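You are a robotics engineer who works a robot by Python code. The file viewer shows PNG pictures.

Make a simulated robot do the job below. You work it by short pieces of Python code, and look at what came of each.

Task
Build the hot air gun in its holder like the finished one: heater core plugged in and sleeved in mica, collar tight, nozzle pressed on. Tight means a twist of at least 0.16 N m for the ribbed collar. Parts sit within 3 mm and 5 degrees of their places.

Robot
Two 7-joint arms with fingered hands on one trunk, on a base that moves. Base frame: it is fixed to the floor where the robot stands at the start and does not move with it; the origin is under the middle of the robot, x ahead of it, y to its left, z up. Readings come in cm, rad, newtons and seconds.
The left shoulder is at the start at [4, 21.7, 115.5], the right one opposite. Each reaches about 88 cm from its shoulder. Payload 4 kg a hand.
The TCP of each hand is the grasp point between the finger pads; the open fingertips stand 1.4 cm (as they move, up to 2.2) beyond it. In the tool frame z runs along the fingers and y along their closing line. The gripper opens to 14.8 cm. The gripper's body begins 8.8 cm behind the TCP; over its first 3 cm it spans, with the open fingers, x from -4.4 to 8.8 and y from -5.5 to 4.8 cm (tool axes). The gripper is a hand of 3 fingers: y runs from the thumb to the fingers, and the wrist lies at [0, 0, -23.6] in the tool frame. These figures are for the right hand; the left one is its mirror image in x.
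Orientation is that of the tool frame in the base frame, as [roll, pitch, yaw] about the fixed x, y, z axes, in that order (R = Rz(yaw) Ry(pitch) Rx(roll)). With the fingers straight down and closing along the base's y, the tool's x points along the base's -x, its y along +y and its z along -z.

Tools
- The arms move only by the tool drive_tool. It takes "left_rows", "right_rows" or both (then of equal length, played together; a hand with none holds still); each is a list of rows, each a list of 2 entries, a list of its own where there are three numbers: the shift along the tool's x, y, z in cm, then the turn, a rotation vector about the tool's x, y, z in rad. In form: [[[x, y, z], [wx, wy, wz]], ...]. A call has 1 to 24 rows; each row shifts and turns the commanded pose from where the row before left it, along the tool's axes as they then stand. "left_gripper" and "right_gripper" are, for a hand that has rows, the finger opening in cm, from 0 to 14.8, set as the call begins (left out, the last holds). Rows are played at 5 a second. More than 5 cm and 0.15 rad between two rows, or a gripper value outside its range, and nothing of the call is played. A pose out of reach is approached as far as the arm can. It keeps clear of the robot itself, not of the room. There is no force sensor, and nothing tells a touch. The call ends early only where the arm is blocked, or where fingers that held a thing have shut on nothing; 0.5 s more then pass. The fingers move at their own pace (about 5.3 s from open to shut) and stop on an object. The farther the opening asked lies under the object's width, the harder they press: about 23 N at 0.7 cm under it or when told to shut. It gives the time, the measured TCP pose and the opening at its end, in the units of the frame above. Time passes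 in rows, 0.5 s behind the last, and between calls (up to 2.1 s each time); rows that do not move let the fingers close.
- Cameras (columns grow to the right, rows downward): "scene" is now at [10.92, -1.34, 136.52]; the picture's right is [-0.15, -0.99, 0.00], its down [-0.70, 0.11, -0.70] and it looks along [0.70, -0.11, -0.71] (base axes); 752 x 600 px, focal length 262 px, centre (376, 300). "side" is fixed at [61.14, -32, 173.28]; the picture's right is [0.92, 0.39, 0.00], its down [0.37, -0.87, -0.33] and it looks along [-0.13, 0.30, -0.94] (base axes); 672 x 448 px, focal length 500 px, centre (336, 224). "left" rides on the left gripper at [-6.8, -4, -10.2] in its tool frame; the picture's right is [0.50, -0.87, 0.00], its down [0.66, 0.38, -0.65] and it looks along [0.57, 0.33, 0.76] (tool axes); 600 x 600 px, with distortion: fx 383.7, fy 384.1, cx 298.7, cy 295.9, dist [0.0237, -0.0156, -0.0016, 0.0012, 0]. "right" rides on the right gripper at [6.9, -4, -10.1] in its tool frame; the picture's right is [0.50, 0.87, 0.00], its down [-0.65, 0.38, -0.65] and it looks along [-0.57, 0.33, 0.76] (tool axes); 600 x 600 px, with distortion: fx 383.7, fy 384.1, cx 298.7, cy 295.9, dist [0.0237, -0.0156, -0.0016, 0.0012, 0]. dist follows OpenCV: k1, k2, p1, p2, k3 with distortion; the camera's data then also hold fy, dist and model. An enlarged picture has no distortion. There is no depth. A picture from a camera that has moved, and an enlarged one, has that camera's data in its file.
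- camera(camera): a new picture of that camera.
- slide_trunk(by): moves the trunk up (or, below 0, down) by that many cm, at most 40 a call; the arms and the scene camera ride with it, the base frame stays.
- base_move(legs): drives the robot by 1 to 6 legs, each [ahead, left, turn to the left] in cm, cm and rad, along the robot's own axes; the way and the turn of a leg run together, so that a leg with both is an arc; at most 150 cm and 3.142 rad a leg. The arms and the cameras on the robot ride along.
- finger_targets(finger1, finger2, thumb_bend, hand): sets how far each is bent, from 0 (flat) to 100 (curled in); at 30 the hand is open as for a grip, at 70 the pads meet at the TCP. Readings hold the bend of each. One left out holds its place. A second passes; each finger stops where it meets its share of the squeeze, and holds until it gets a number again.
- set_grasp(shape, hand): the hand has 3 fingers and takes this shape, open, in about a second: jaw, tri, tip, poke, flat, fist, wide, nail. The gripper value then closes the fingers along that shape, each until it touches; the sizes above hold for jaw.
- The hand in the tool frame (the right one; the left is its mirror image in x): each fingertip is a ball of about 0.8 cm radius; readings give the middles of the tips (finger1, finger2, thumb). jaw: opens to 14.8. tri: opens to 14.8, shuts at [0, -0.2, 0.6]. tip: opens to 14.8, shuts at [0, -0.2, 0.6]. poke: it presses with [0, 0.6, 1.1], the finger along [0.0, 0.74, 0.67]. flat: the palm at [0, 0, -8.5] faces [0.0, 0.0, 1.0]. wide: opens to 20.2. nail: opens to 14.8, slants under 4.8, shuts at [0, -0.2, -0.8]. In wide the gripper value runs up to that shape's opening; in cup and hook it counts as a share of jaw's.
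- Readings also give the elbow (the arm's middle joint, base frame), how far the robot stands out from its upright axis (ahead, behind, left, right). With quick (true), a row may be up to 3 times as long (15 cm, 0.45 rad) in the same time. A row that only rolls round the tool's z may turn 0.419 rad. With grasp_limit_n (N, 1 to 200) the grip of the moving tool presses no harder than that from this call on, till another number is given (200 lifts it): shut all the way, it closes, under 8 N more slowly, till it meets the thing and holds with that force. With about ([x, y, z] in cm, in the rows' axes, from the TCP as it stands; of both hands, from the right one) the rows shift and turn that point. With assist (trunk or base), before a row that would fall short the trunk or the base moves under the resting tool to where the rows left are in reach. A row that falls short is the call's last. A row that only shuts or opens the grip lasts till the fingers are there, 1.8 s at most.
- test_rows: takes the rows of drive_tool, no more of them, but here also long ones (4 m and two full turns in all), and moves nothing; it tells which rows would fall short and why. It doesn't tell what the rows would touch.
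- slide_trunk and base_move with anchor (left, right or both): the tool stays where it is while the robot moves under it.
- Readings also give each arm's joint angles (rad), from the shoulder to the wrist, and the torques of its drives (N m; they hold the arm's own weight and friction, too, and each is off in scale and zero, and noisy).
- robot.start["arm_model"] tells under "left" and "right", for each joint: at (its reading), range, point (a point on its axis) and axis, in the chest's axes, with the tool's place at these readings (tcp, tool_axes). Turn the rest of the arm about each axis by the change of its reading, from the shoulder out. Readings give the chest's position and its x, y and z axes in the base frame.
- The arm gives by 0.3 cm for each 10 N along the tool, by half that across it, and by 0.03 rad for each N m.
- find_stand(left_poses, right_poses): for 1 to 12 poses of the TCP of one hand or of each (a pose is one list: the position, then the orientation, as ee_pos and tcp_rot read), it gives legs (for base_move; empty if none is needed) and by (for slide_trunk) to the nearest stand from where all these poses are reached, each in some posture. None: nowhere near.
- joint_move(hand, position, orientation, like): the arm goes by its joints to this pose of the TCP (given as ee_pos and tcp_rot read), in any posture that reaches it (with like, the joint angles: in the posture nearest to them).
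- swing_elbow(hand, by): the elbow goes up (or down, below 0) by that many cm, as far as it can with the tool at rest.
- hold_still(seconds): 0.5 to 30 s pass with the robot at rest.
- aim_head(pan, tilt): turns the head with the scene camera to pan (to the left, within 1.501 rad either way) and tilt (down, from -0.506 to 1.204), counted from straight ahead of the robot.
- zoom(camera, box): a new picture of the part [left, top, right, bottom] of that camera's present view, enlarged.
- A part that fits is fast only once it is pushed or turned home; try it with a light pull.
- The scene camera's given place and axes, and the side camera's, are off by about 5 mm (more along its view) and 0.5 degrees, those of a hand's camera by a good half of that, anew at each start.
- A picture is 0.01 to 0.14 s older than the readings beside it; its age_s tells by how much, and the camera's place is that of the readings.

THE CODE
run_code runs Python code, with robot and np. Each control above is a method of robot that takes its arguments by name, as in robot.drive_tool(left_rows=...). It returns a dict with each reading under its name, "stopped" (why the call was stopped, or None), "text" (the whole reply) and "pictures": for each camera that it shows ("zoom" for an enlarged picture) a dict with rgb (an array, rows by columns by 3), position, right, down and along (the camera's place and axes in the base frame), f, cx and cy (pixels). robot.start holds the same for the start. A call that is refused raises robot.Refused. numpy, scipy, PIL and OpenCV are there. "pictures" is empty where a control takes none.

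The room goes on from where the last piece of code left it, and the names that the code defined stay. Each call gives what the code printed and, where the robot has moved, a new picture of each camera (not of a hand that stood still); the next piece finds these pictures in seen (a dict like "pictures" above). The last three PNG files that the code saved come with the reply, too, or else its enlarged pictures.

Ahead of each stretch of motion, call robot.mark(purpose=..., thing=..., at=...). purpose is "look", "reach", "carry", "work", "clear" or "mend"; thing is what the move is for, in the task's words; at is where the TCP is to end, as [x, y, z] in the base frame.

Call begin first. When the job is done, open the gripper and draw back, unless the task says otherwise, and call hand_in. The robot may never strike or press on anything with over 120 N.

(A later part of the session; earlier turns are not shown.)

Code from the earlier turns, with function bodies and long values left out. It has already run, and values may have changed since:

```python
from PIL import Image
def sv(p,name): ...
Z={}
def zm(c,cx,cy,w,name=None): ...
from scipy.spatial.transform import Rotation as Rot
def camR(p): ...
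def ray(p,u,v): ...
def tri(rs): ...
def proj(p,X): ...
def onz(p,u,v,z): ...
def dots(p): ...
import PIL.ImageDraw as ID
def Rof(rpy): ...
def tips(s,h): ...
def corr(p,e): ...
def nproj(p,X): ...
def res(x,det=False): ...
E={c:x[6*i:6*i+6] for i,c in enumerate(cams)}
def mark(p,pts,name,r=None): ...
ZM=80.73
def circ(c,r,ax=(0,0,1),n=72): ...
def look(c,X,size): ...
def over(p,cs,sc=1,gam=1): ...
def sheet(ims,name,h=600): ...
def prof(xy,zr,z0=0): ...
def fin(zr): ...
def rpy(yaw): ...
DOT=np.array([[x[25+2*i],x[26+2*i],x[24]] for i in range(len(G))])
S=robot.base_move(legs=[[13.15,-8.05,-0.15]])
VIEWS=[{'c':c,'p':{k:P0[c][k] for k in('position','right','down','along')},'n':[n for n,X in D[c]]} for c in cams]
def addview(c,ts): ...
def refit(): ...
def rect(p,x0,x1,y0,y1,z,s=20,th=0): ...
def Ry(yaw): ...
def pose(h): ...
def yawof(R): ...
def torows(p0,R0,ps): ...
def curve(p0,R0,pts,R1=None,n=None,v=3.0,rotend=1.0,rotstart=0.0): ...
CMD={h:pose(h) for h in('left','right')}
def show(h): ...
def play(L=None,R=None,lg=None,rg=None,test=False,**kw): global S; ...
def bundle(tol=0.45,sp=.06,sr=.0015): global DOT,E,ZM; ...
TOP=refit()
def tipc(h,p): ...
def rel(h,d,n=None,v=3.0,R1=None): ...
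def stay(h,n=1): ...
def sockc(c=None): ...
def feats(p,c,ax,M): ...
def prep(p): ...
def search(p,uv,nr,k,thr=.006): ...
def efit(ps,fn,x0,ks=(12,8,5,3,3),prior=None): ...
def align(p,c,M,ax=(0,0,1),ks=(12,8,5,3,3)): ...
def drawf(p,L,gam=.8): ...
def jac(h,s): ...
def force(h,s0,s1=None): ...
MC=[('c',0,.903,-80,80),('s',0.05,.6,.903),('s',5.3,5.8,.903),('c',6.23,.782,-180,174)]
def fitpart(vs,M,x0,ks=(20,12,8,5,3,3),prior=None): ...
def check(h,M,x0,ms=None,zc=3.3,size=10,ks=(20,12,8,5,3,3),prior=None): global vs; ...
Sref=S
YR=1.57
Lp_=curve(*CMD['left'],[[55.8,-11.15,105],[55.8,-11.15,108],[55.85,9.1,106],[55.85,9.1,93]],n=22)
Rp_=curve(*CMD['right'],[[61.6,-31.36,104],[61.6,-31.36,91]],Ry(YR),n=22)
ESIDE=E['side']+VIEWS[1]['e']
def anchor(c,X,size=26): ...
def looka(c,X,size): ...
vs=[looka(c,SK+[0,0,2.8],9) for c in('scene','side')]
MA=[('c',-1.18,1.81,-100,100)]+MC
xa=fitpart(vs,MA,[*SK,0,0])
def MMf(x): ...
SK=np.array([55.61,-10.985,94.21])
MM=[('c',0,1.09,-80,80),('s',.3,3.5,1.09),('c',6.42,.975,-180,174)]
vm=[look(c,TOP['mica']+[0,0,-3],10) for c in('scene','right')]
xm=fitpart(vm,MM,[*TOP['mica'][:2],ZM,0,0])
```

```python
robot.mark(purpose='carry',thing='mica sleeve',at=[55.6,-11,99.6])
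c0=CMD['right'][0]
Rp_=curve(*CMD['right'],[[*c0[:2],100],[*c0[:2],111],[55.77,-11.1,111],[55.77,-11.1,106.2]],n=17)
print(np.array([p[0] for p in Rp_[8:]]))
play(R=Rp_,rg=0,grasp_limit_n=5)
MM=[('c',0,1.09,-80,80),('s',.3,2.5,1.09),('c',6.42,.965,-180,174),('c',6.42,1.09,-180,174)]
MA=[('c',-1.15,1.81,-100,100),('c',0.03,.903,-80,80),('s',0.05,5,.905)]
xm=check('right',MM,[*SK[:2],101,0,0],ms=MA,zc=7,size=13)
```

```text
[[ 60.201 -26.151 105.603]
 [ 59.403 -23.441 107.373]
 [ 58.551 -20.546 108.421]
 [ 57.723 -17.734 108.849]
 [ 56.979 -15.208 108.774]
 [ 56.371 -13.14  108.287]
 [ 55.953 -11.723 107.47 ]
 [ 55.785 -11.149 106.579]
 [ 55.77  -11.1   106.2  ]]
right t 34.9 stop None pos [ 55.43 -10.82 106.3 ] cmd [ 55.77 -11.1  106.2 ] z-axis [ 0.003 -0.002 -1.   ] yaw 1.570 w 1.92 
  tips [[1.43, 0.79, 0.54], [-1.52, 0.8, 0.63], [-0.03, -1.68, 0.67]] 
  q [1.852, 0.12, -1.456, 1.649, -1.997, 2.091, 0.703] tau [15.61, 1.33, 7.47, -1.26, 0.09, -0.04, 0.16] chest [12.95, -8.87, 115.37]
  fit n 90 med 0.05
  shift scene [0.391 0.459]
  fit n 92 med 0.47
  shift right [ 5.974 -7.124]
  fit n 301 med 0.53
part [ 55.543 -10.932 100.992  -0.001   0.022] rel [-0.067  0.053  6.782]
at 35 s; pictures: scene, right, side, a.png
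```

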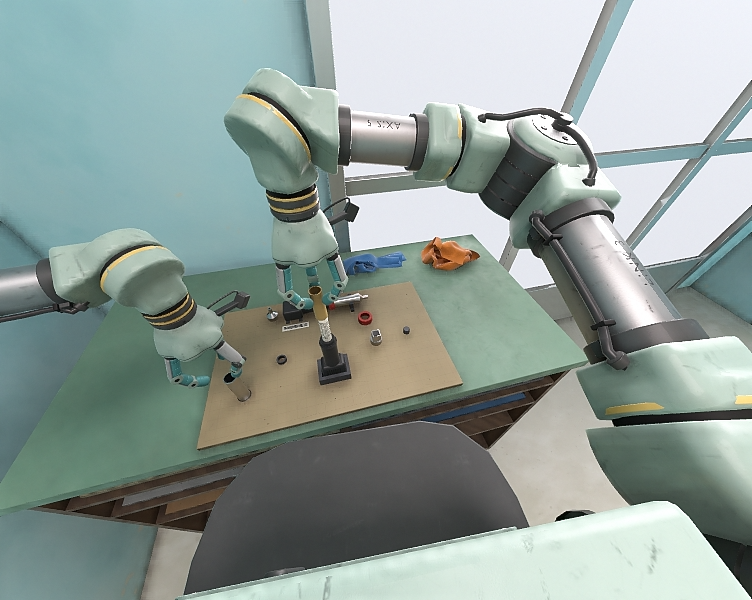

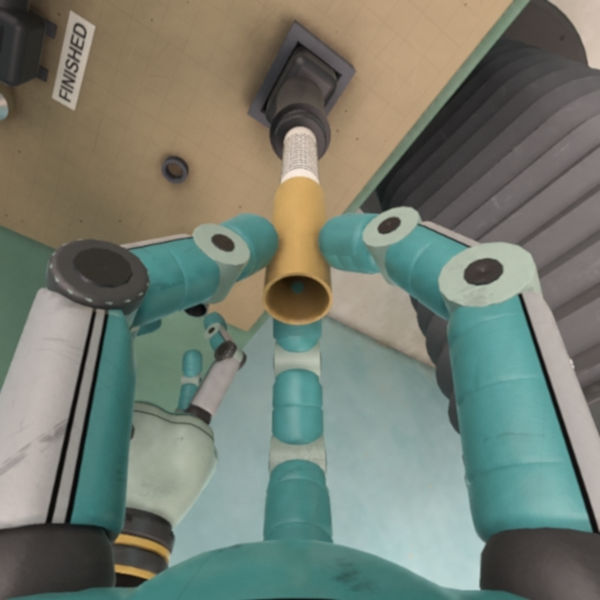

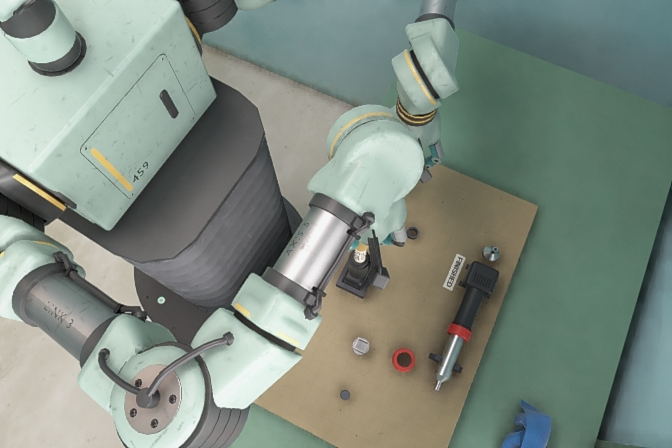

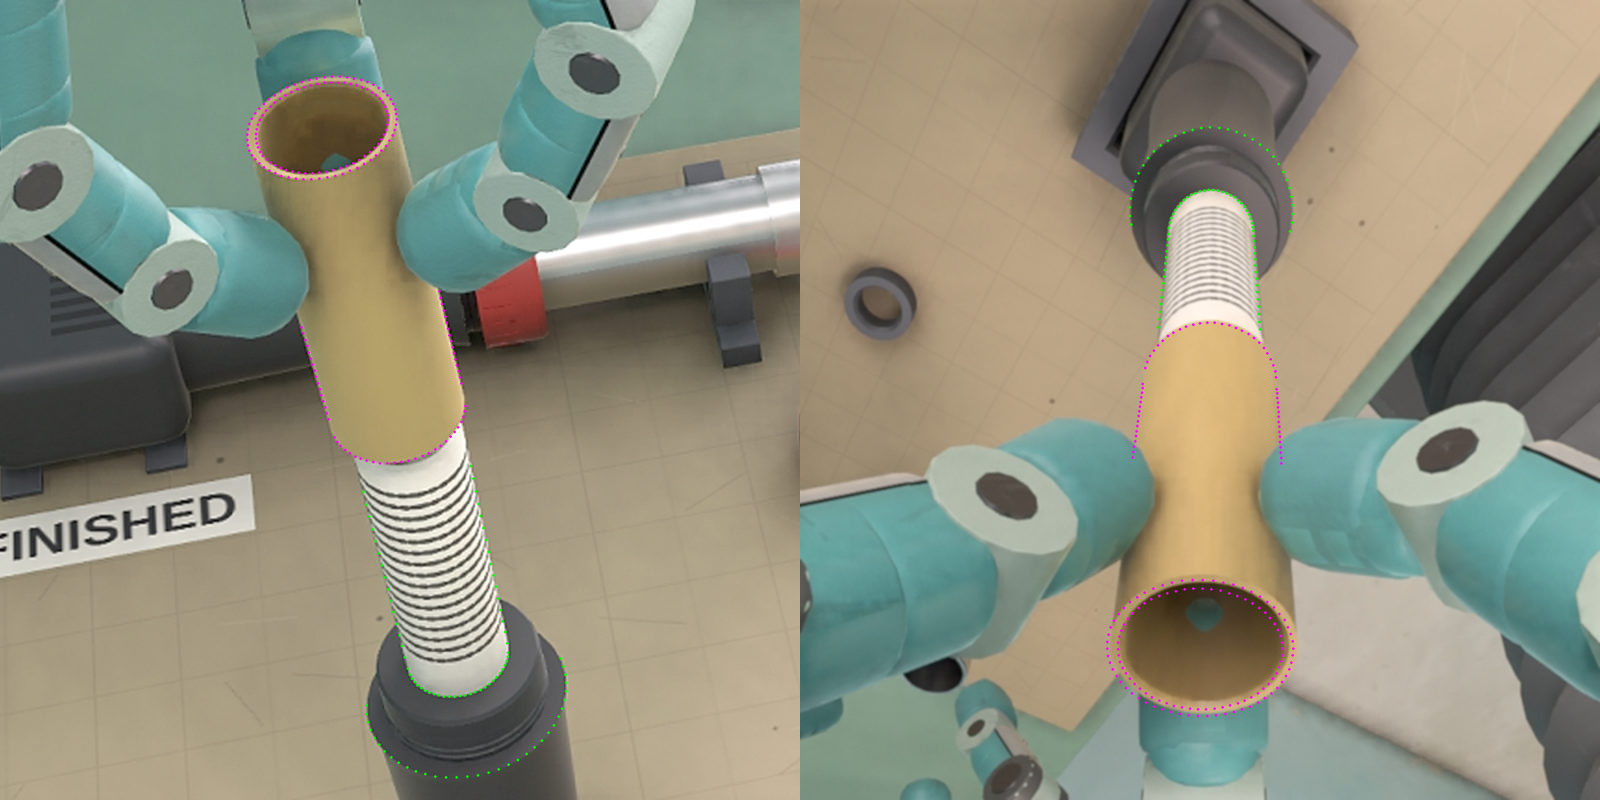

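```python
def moved(p,d):
    q=corr(p,np.array(d)); return q
def check(h,M,x0,ms,zc=3.3,size=10,ks=(16,10,6,4,3,2),fresh=True,side=None):
    global vs,xs
    if fresh: vs=[looka('scene',SK+[0,0,zc],size),look(h,SK+[0,0,zc],size)]+([look('side',SK+[0,0,zc],size)] if side else [])
    def cam(p,x): return moved(p,x[5:11]) if p['cam']==h else p
    def L(p,x): return [(SK+x[11:14],[x[14],x[15],1],ms(p) if callable(ms) else ms),(x[:3],[x[3],x[4],1],M(p) if callable(M) else M)]
    def fn(p,x):
        f=[feats(cam(p,x),*l) for l in L(p,x)]; return np.vstack([a for a,b in f]),np.vstack([b for a,b in f])
    x=efit(vs,fn,np.r_[x0,np.zeros(11)],ks=ks,prior=[9,9,9,1,1]+[.1]*3+[.002]*3+[.05,.05,.01,.002,.002]); xs=x
    print('part',x[:5],'rel',x[:3]-SK-x[11:14],'\n gun',x[11:],'cam',x[5:11])
    sheet([drawf(cam(p,x),L(p,x)) for p in vs],'a.png',800 if not side else 640); return x[:5]
MM=[('c',0,1.09,-80,80),('s',.3,2.5,1.09),('c',6.42,.965,-180,174),('s',5.6,6.2,1.09)]
xm=check('right',MM,[*xm[:3],-.008,.018],ms=MA,zc=7,size=13,ks=(8,6,4,3,2))
```

```text
anchor scene 3 [-0.025  0.259] [0.025 0.025]
  fit n 463 med 0.39
part [ 55.555 -10.931 100.987  -0.003   0.019] rel [-0.051  0.063  6.776] 
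 gun [-0.005 -0.009  0.001  0.    -0.001] cam [-0.089  0.098  0.176 -0.001 -0.003 -0.001]
at 35 s; pictures: a.png
```

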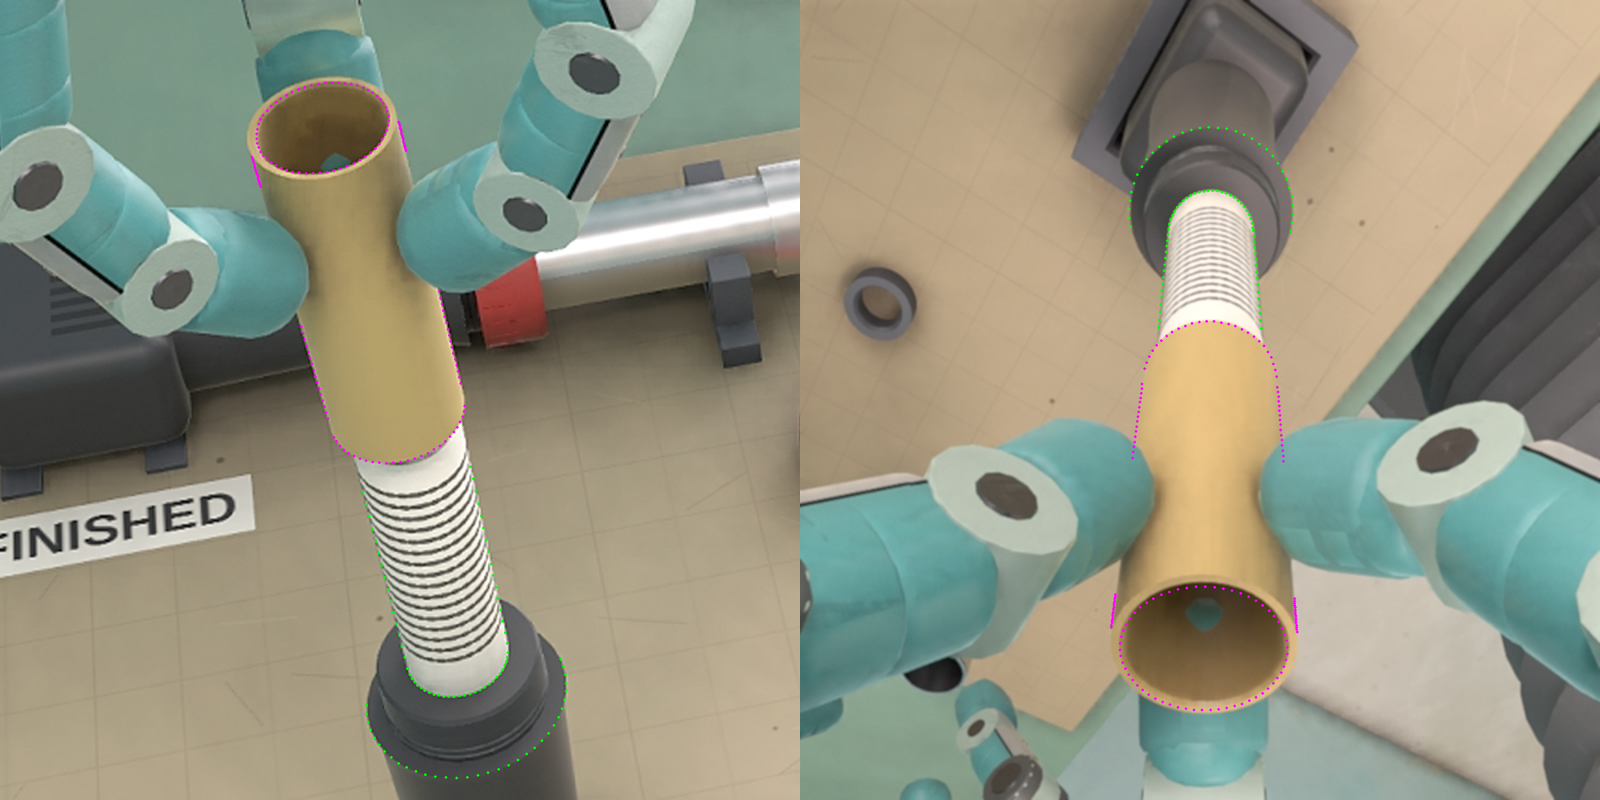

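```python
def fixpose(h,x,tgt,tax=(0,0,1)):
    a=np.array([x[3],x[4],1.]);a/=np.linalg.norm(a); t=np.array(tax,float);t/=np.linalg.norm(t); dR=Rot.from_rotvec(np.cross(a,t)).as_matrix()
    pm=pose(h)[0]; arm=pm-x[:3]; d=dR@arm-arm+np.r_[np.array(tgt[:2])-x[:2],0]
    return CMD[h][0]+d,dR@CMD[h][1]
def down(h,p1,R1,dz,n1=2,n2=6,z1=.15):
    a=curve(*CMD[h],[p1-[0,0,z1]],R1,n=n1); return a+curve(*a[-1],[p1-[0,0,dz]],n=n2)
Sref=S
p1,R1=fixpose('right',xm,SK+xs[11:14]); print(p1-CMD['right'][0])
play(R=down('right',p1,R1,2.2)); print(force('right',Sref))
MA2=[('c',-1.15,1.81,-100,100),('c',0.03,.903,-80,80),('s',0.05,3,.905)]
xm=check('right',MM,[*SK[:2],98.8,0,0],ms=MA2,zc=5.5,size=12)
```

```text
[ 0.067 -0.164  0.002]
right t 37.1 stop None pos [ 55.57 -11.12 104.18] cmd [ 55.837 -11.264 104.002] z-axis [-0.003  0.016 -1.   ] yaw 1.569 w 1.84 
  tips [[1.48, 0.86, 0.6], [-1.52, 0.8, 0.63], [-0.03, -1.68, 0.67]] 
  q [1.801, 0.138, -1.459, 1.682, -2.016, 2.051, 0.737] tau [15.75, 0.86, 7.69, -0.7, 0.05, -0.05, 0.16] chest [12.96, -8.87, 115.37]
[ 0.044 -0.257 -0.097]
  anchor scene 5 [-0.042  0.268] [0.024 0.046]
  fit n 488 med 0.2
part [ 55.646 -10.932  98.771  -0.01   -0.014] rel [0.025 0.056 4.556] 
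 gun [ 0.011 -0.003  0.005  0.    -0.001] cam [-0.099  0.057 -0.051 -0.    -0.     0.   ]
at 37 s; pictures: scene, right, side, a.png
```

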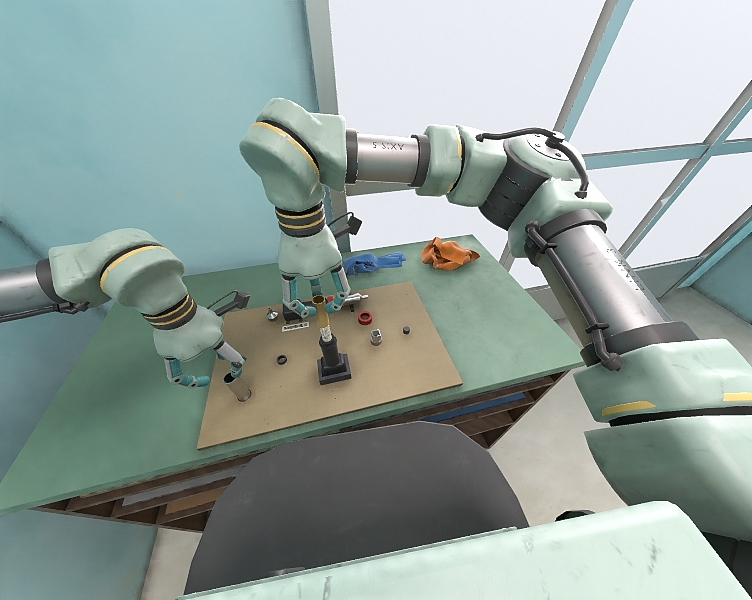

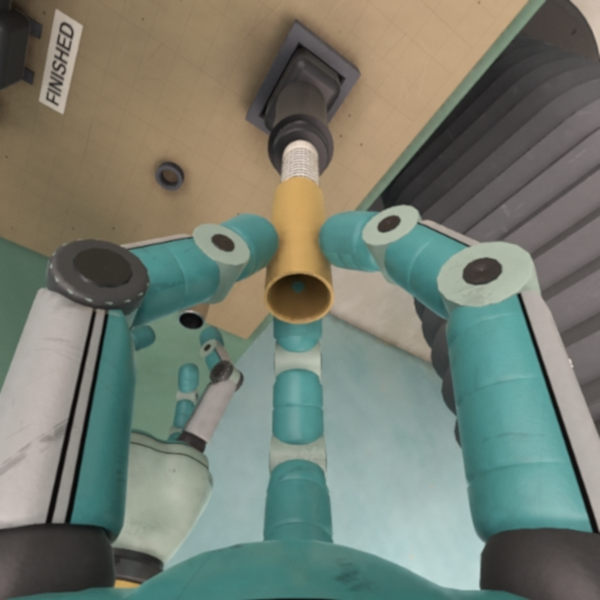

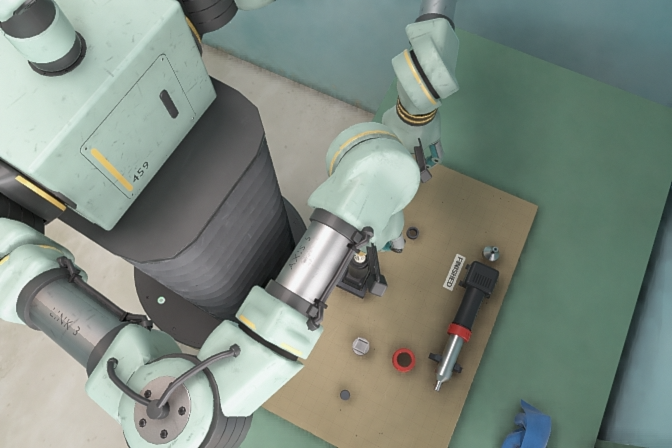

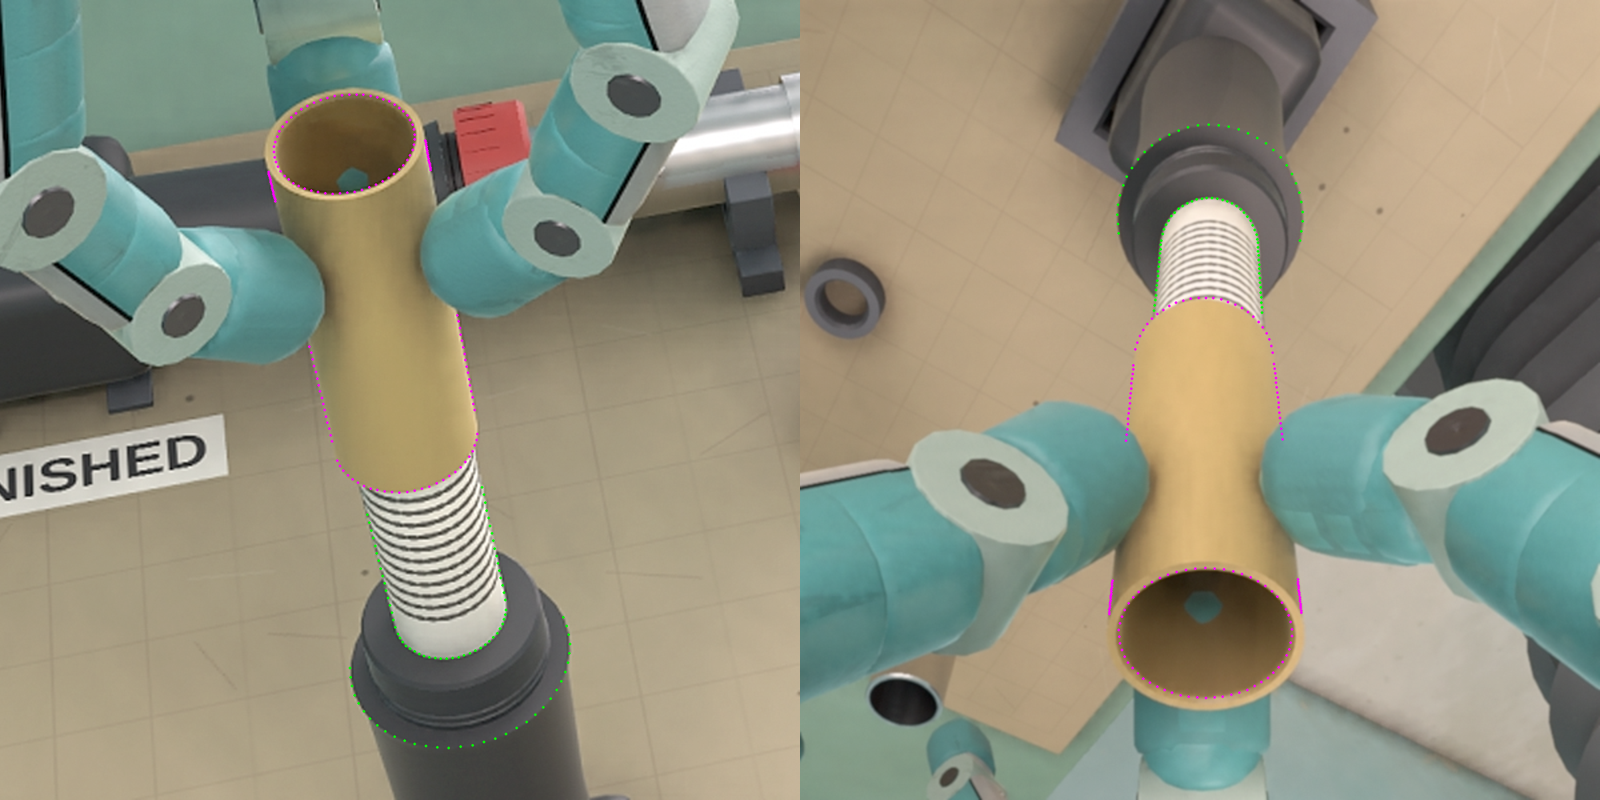

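```python
xh=xm.copy(); xh[3:]*=.5; xh[:2]=(xm[:2]+SK[:2])/2
p1,R1=fixpose('right',xh,SK); print(p1-CMD['right'][0])
play(R=curve(*CMD['right'],[p1-[0,0,4.6]],R1,n=10,rotend=.5)); print(force('right',Sref))
MA3=[('c',-1.15,1.81,-100,100)]
xm=check('right',MM,[*SK[:2],94.25,0,0],ms=MA3,zc=3.3,size=10)
```

```text
[0.008 0.011 0.001]
right t 39.5 stop None pos [ 55.51 -11.06  99.67] cmd [ 55.845 -11.253  99.403] z-axis [-0.008  0.008 -1.   ] yaw 1.571 w 1.86 
  tips [[1.41, 0.8, 0.56], [-1.52, 0.8, 0.63], [-0.03, -1.68, 0.67]] 
  q [1.709, 0.138, -1.485, 1.721, -2.087, 2.019, 0.777] tau [15.92, 0.36, 7.31, -0.26, 0.0, -0.08, 0.17] chest [12.88, -8.97, 115.43]
[-0.021 -0.449  0.693]
  anchor scene 5 [-0.181  0.325] [0.019 0.032]
  fit n 319 med 0.31
part [ 55.639 -10.988  94.288  -0.002   0.009] rel [0.037 0.001 0.076] 
 gun [-0.007 -0.004  0.002  0.    -0.   ] cam [-0.316  0.186  0.224  0.007  0.016  0.   ]
at 40 s; pictures: scene, right, side, a.png
```

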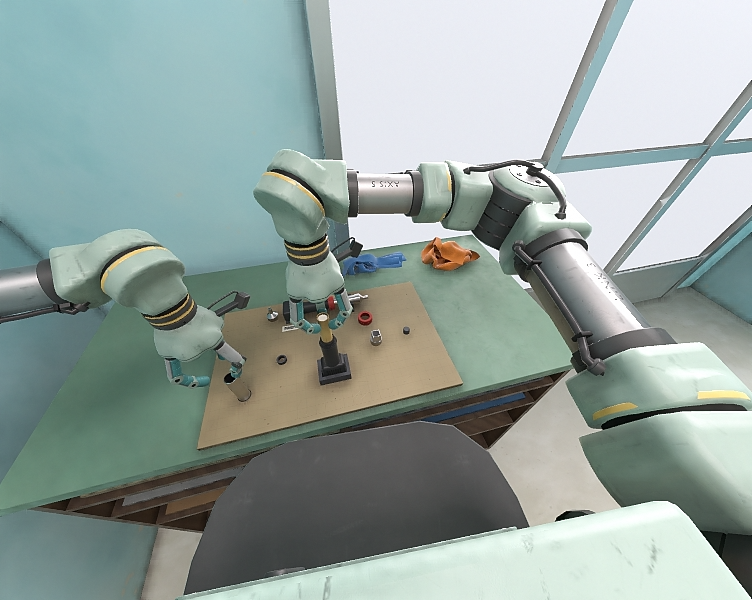

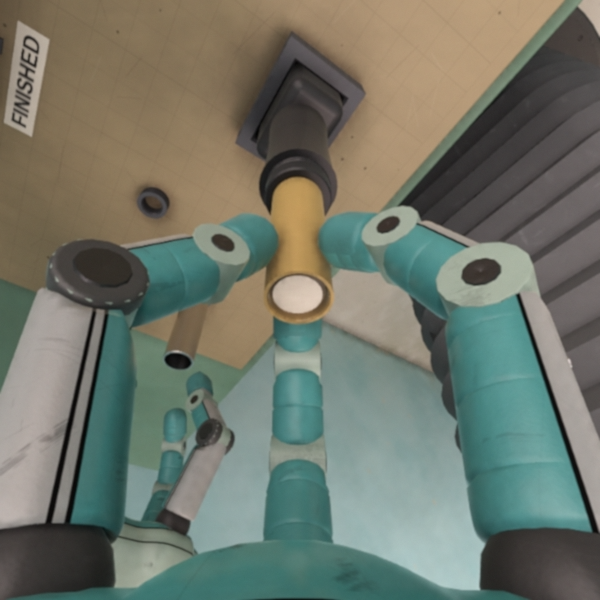

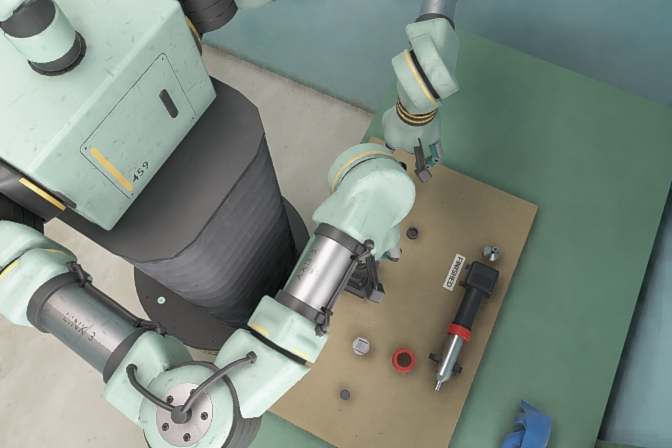

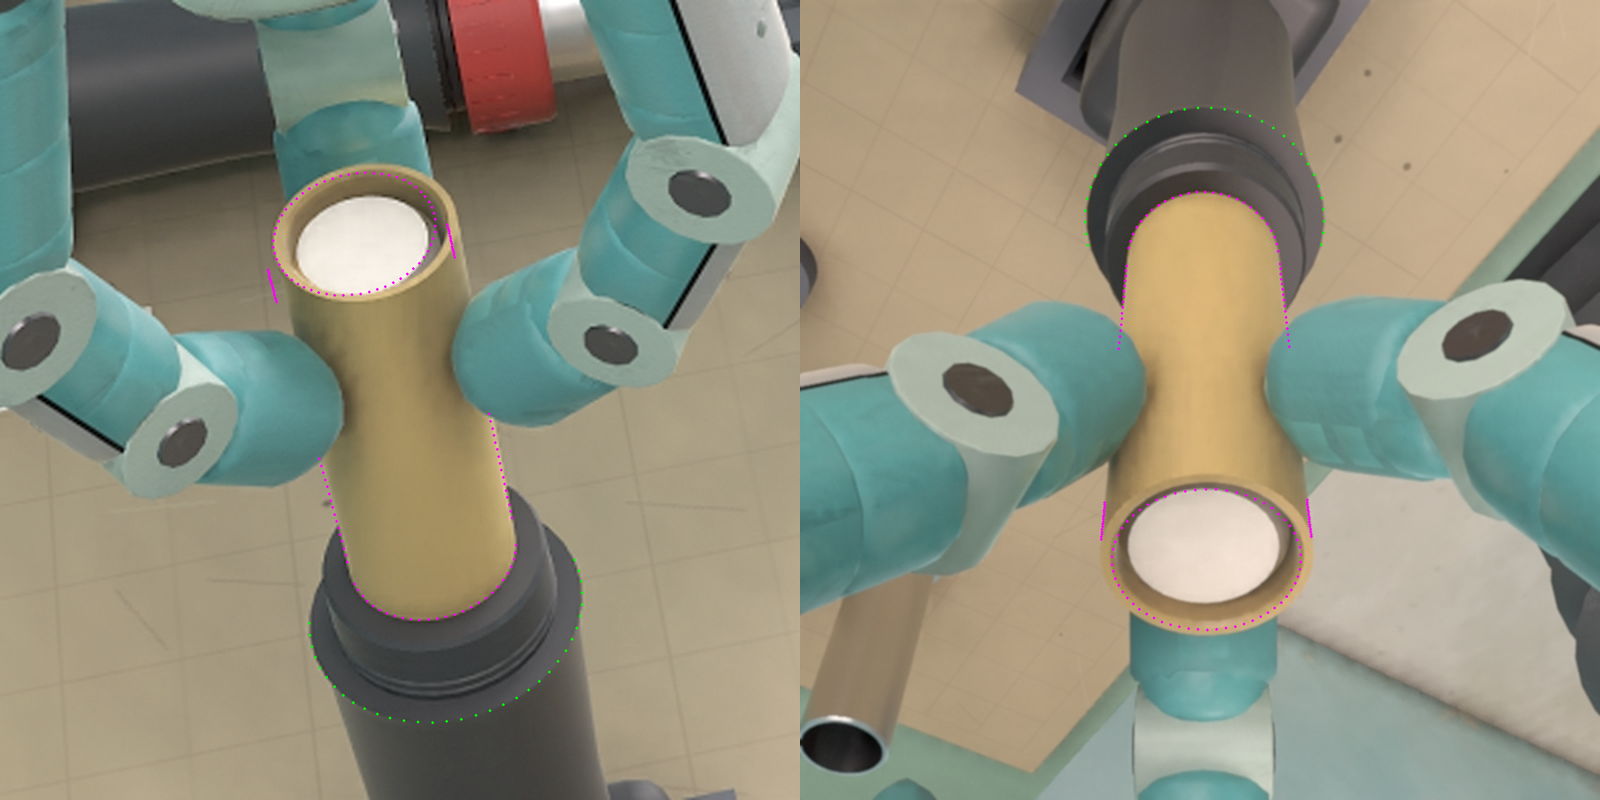

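```python
pl=corr(robot.camera(camera='left')['pictures']['left'],E['left']); pL,RL=pose('left')
er=RL@np.array([-.866,.5,0]); et=np.cross(RL[:,2],er); et*=np.sign(et@(pl['position']-pL))
for nm,uv,hw in(('distal',(165,210),.95),('middle',(72,263),1.15),('distal edge',(135,203),.95),('middle edge',(20,260),1.15)):
    o,d=ray(pl,*uv); X=o+d*(hw-(o-pL)@et)/(d@et); print(nm,'r',(X-pL)@er,'z',(X-pL)@RL[:,2])
ps=corr(Z['b'],E['side'])
im=Image.fromarray(np.flip(rect(ps,-6,20,-18,22,ZM+1.5,s=30),(0,1)).copy()); dr=ID.Draw(im)
def m2(X): return ((10-X[1])*30,(83-X[0])*30)
for k,az in(('collar',[80,200,320]),('noz',[90,210,330])):
    c=TOP[k]
    for r in(3,5,7): u,v=m2(c); dr.ellipse([u-r*30,v-r*30,u+r*30,v+r*30],outline='white')
    for a in az:
        a=np.radians(a); e=np.array([np.cos(a),np.sin(a),0]); t=np.array([-e[1],e[0],0])
        dr.polygon([m2(c+e*2.5+t),m2(c+e*7.5+t),m2(c+e*7.5-t),m2(c+e*2.5-t)],outline='cyan')
im.save('a.png')
MB=[('c',0.15,1.47,-100,100),('s',1,4,1.285),('c',7.97,1.13,-180,174)]
vb=[looka(c,TOP['barrel']+[0,0,-2],13) for c in('scene','side','left')]
sheet([over(p,prof(TOP['barrel'],[(0,1.48),(7.98,1.13)],ZM)+tipc('left',p)) for p in vb],'b.png')
print(pose('left'),CMD['left'][0])
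```

```text
distal r 4.568361282618089 z -1.1615615176038436
middle r 5.545650572190345 z -4.444133760371035
distal edge r 5.265794026871099 z -1.4429459110480216
middle edge r 6.238998788799426 z -4.829969128314785
  anchor scene 9 [-0.227  0.39 ] [0.044 0.057]
(array([55.63,  9.24, 93.14]), array([[-0.868,  0.497, -0.004],
       [ 0.497,  0.868, -0.002],
       [ 0.002, -0.004, -1.   ]])) [55.85  9.1  93.  ]
at 40 s; pictures: a.png, b.png
```

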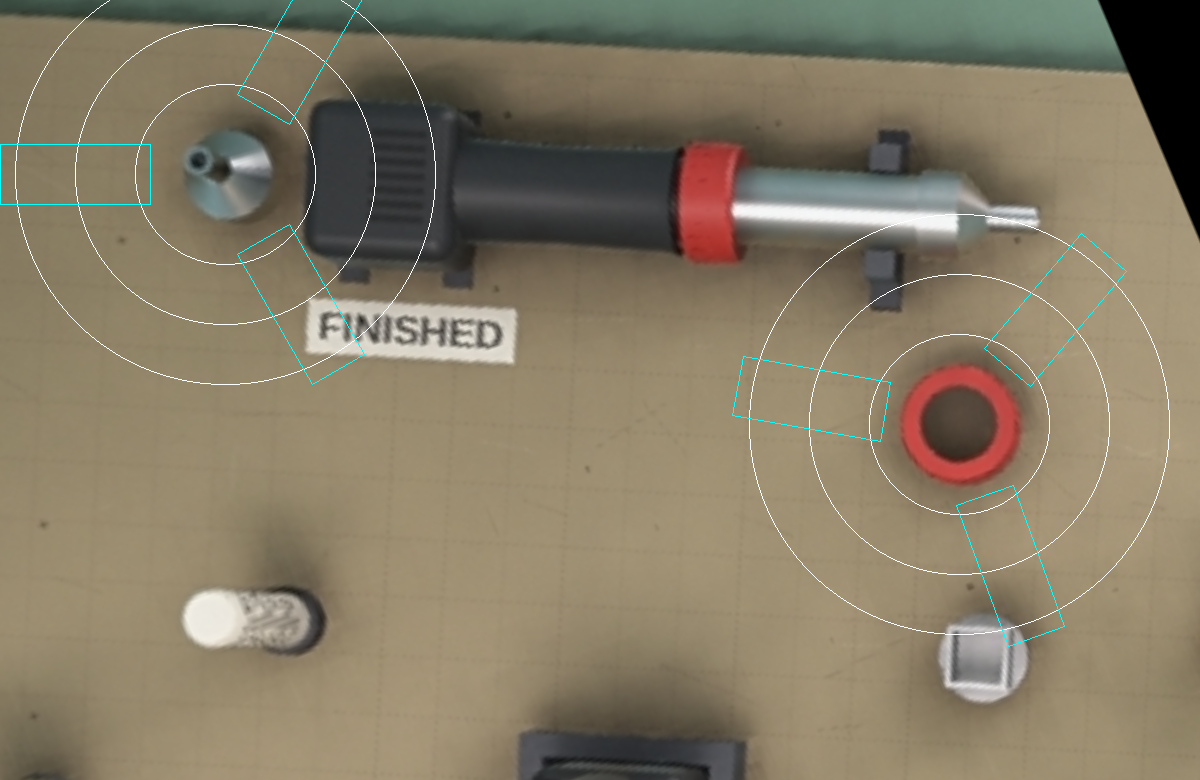

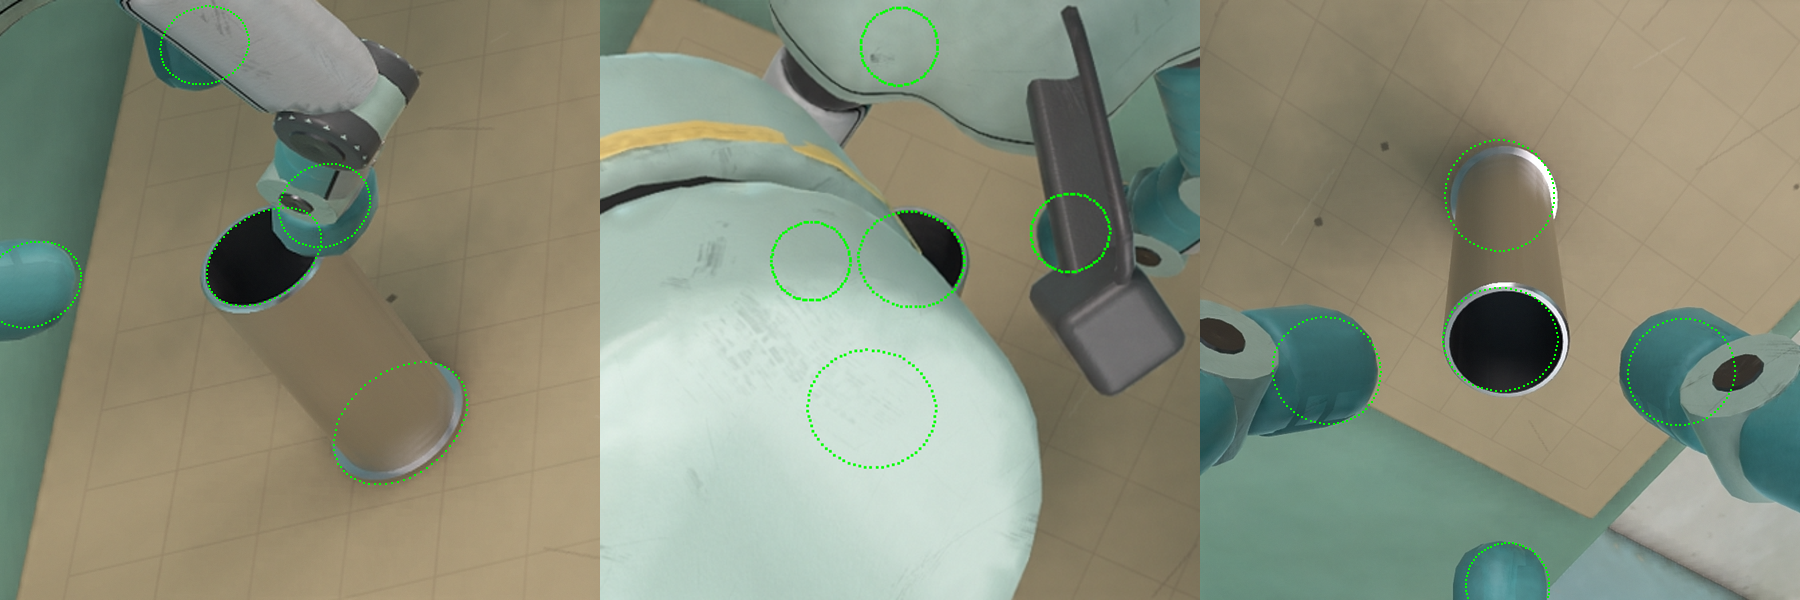

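```python
robot.mark(purpose='clear',thing='mica sleeve',at=[55.6,-11,104])
play(R=stay('right'),rg=3.4)
YC=3.05
c0=CMD['right'][0]
Rp_=curve(*CMD['right'],[[*c0[:2],107],[*c0[:2],110],[69.02,-22.1,108],[69.02,-22.1,98],[69.02,-22.1,87]],Ry(YC),n=20,rotstart=.08,rotend=.95)
print(np.array([p[0] for p in Rp_[:9]]))
Lp_=stay('left',12)+curve(*CMD['left'],[[55.83,8.99,91],[55.83,8.99,88.2]],n=8)
robot.mark(purpose='reach',thing='steel barrel',at=[55.72,9.16,88.2])
play(L=Lp_,R=Rp_,lg=3.6,rg=5.2)
play(L=stay('left'),lg=0,grasp_limit_n=10)
vb=[looka(c,TOP['barrel']+[0,0,-3.5],12) for c in('scene','left')]
sheet([over(p,prof(TOP['barrel'],[(0,1.48),(7.98,1.13)],ZM)) for p in vb],'b.png',800)
vs=[looka(c,SK+[0,0,2.8],9) for c in('scene','side')]
MM=[('c',0,1.09,-80,80),('s',.3,6.2,1.09),('c',6.42,1.09,100,260)]
xm=fitpart(vs,MM,[*SK,0,0],ks=(8,5,3,2)); 
MA4=[('c',-1.15,1.81,-100,100),('c',6.26,.782,60,300)]
xa=fitpart(vs,MA4,[*SK,0,0],ks=(8,5,3,2))
sheet([drawf(p,[(xa[:3],[xa[3],xa[4],1],MA4),(xm[:3],[xm[3],xm[4],1],MM)]) for p in vs],'a.png',800)
```

```text
right t 40.7 stop None pos [ 55.52 -11.06  99.63] cmd [ 55.845 -11.253  99.403] z-axis [-0.008  0.008 -1.   ] yaw 1.571 w 3.39 
  tips [[2.13, 1.24, 0.62], [-2.07, 1.23, 0.59], [0.06, -2.42, 0.69]] 
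  q [1.709, 0.138, -1.485, 1.721, -2.089, 2.018, 0.777] tau [16.26, 0.67, 7.7, -0.4, 0.08, -0.01, 0.12] chest [12.88, -8.97, 115.43]
[[ 55.845 -11.253  99.666]
 [ 55.848 -11.255 100.42 ]
 [ 55.875 -11.278 101.608]
 [ 56.015 -11.393 103.167]
 [ 56.52  -11.808 104.937]
 [ 57.758 -12.828 106.351]
 [ 59.553 -14.306 106.807]
 [ 61.493 -15.903 106.418]
 [ 63.378 -17.455 105.378]]
left t 45.1 stop None pos [55.56  9.23 88.17] cmd [55.83  8.99 88.2 ] z-axis [-0.004 -0.002 -1.   ] yaw -0.521 w 3.6 
  tips [[-2.18, 1.28, 0.6], [2.26, 1.21, 0.7], [0.0, -2.64, 0.58]] 
  q [1.656, 0.942, -1.799, 2.187, -2.136, 1.688, -1.213] tau [16.91, -3.45, 8.65, 3.62, 0.0, -0.22, 0.26] chest [13.08, -8.95, 115.24]
right t 45.1 stop None pos [ 68.79 -21.96  87.29] cmd [ 69.02 -22.1   87.  ] z-axis [ 0.001 -0.005 -1.   ] yaw 3.046 w 5.14 
  tips [[2.88, 1.77, 0.57], [-2.97, 1.63, 0.65], [0.06, -3.32, 0.58]] 
  q [1.606, 0.211, -1.78, 1.251, -1.983, 1.665, -1.096] tau [18.63, 0.54, 7.05, -0.05, 0.02, -0.12, 0.17] chest [13.08, -8.95, 115.24]
left t 46.7 stop None pos [55.56  9.22 88.17] cmd [55.83  8.99 88.2 ] z-axis [-0.004 -0.002 -1.   ] yaw -0.521 w 2.11 
  tips [[-1.57, 1.12, 0.6], [1.44, 0.84, 0.45], [0.0, -1.63, 0.62]] 
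  q [1.656, 0.942, -1.799, 2.187, -2.136, 1.686, -1.213] tau [17.5, -3.29, 8.99, 3.27, 0.05, -0.14, 0.25] chest [13.07, -8.96, 115.24]
  anchor scene 4 [-0.199  0.182] [0.033 0.1  ]
  anchor scene 5 [-0.127  0.196] [0.069 0.046]
  fit n 171 med 0.04
part [ 55.63  -10.995  94.255  -0.     -0.   ] rel [ 0.02  -0.01   0.045]
  fit n 148 med 0.09
part [ 55.6   -10.99   94.224   0.001  -0.   ] rel [-0.01  -0.005  0.014]
at 47 s; pictures: scene, right, left, side, b.png, a.png
```

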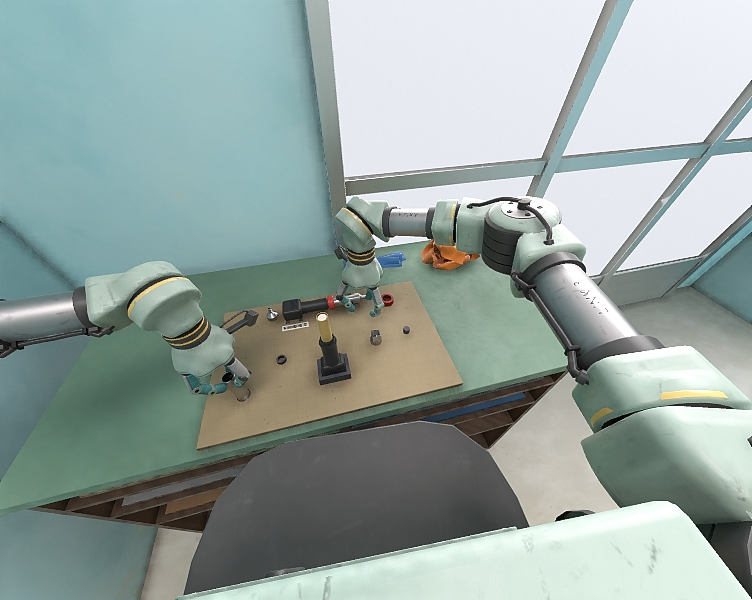

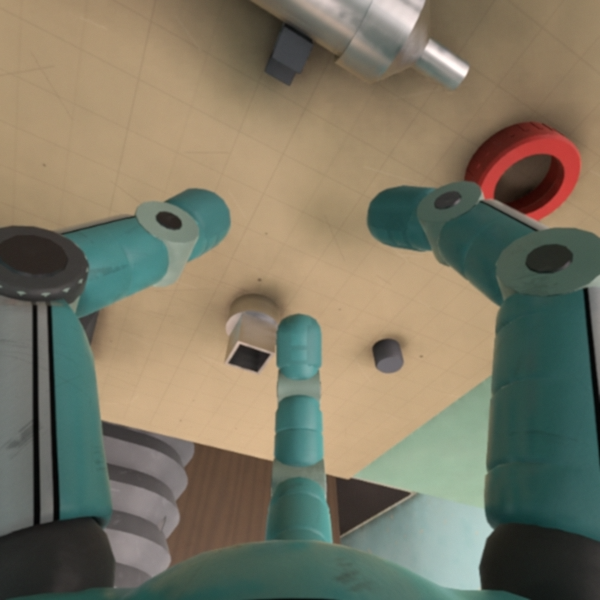

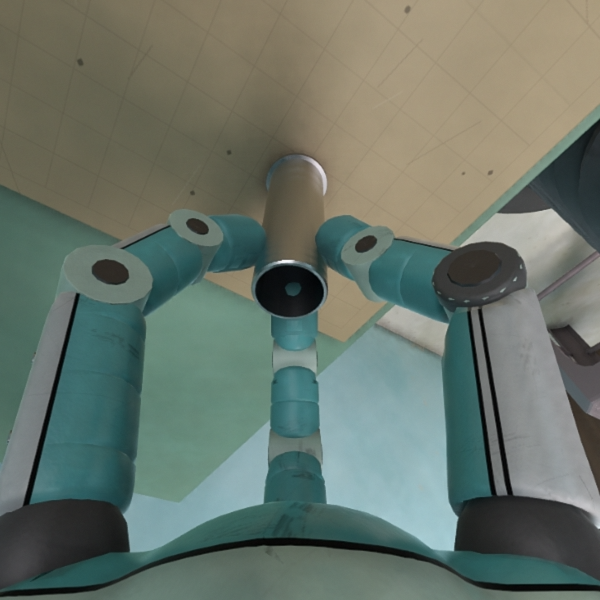

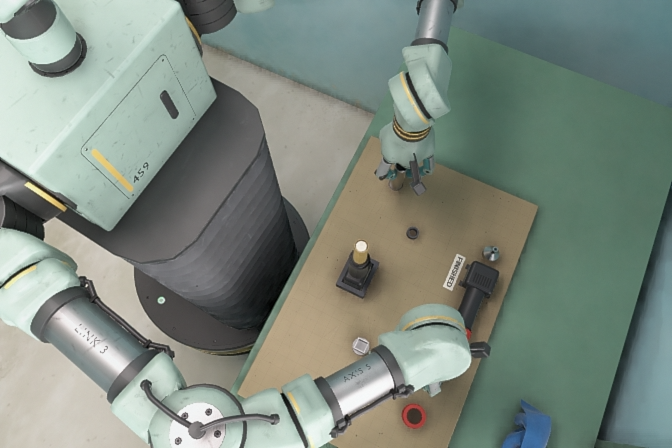

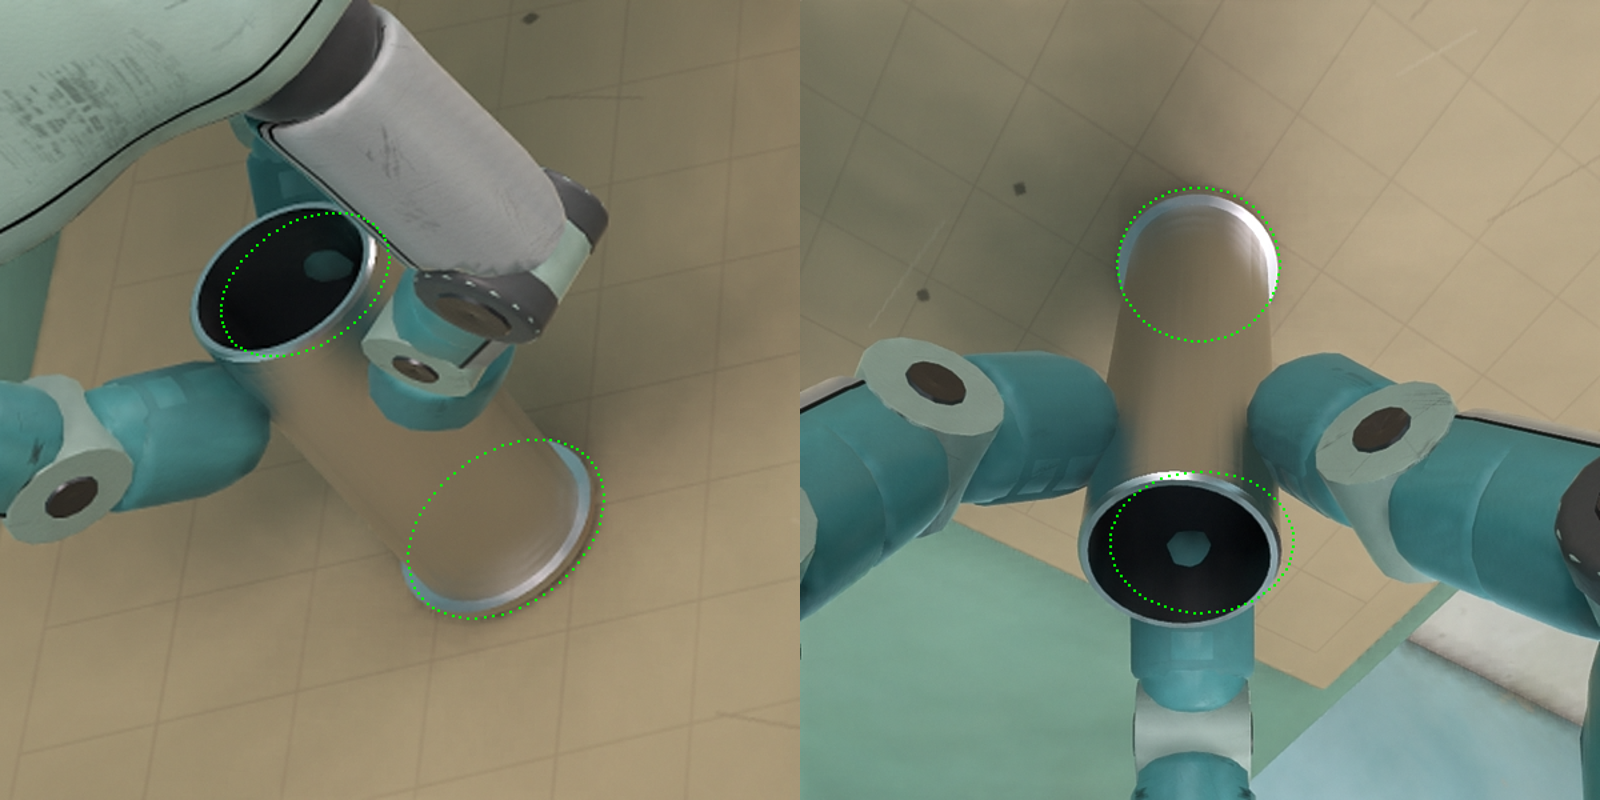

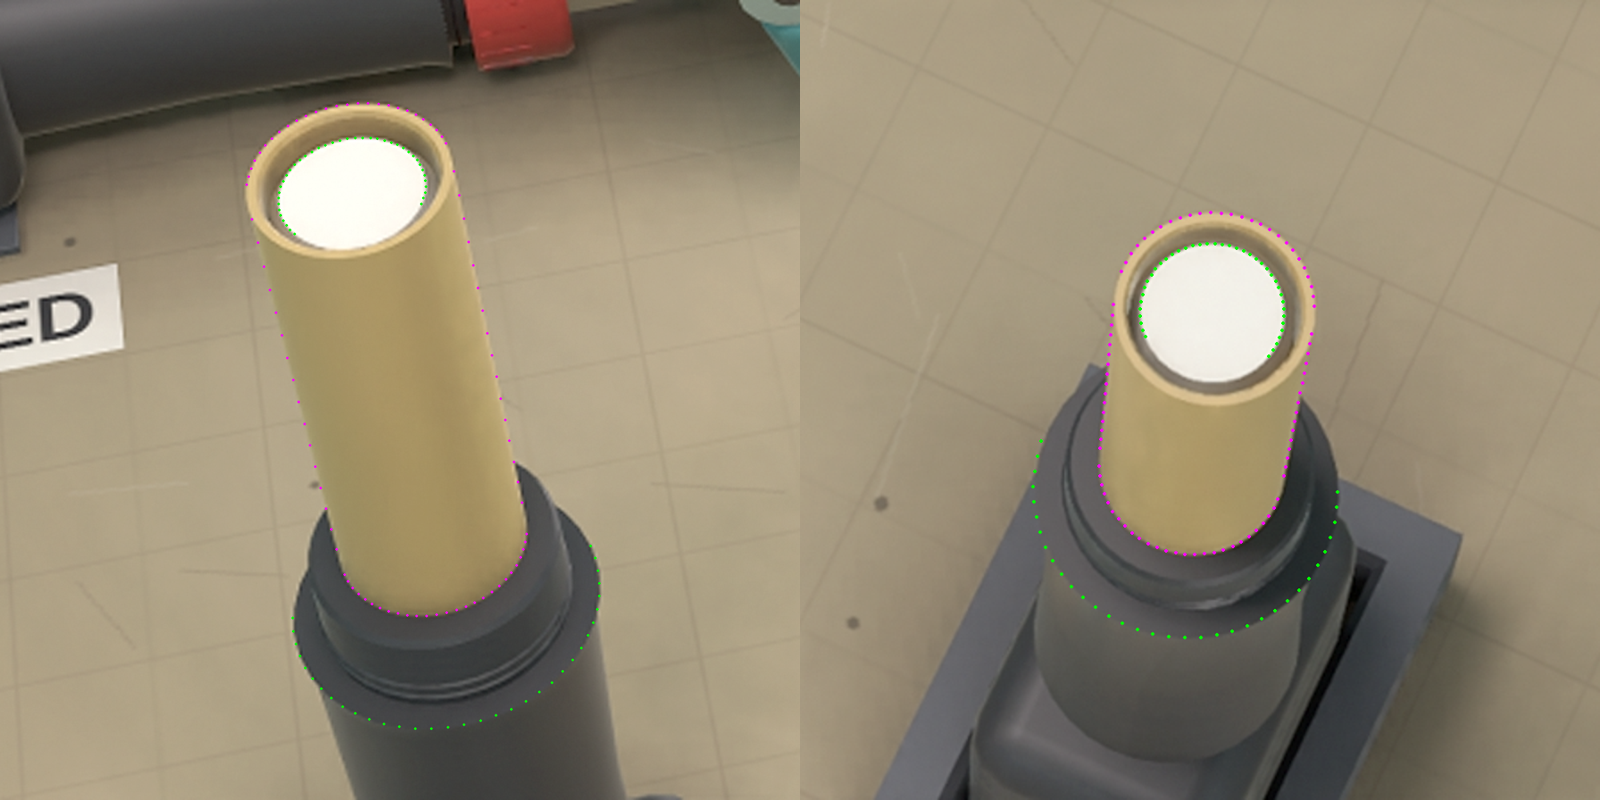

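```python
cc=onz(corr(seen['side'],E['side']),413,416,82.6);print(cc)
vc=[looka(c,cc-[0,0,.8],7) for c in('scene','side','right')]
sheet([over(p,prof(cc,[(0,1.97),(1.6,1.9),(1.6,1.31)],ZM)) for p in vc],'a.png')
p=zm('side',410,330,340,'b')
```

```text
[ 73.384 -29.989  82.6  ]
  anchor scene 3 [0.148 0.147] [0.023 0.042]
at 47 s; pictures: a.png, b.png
```

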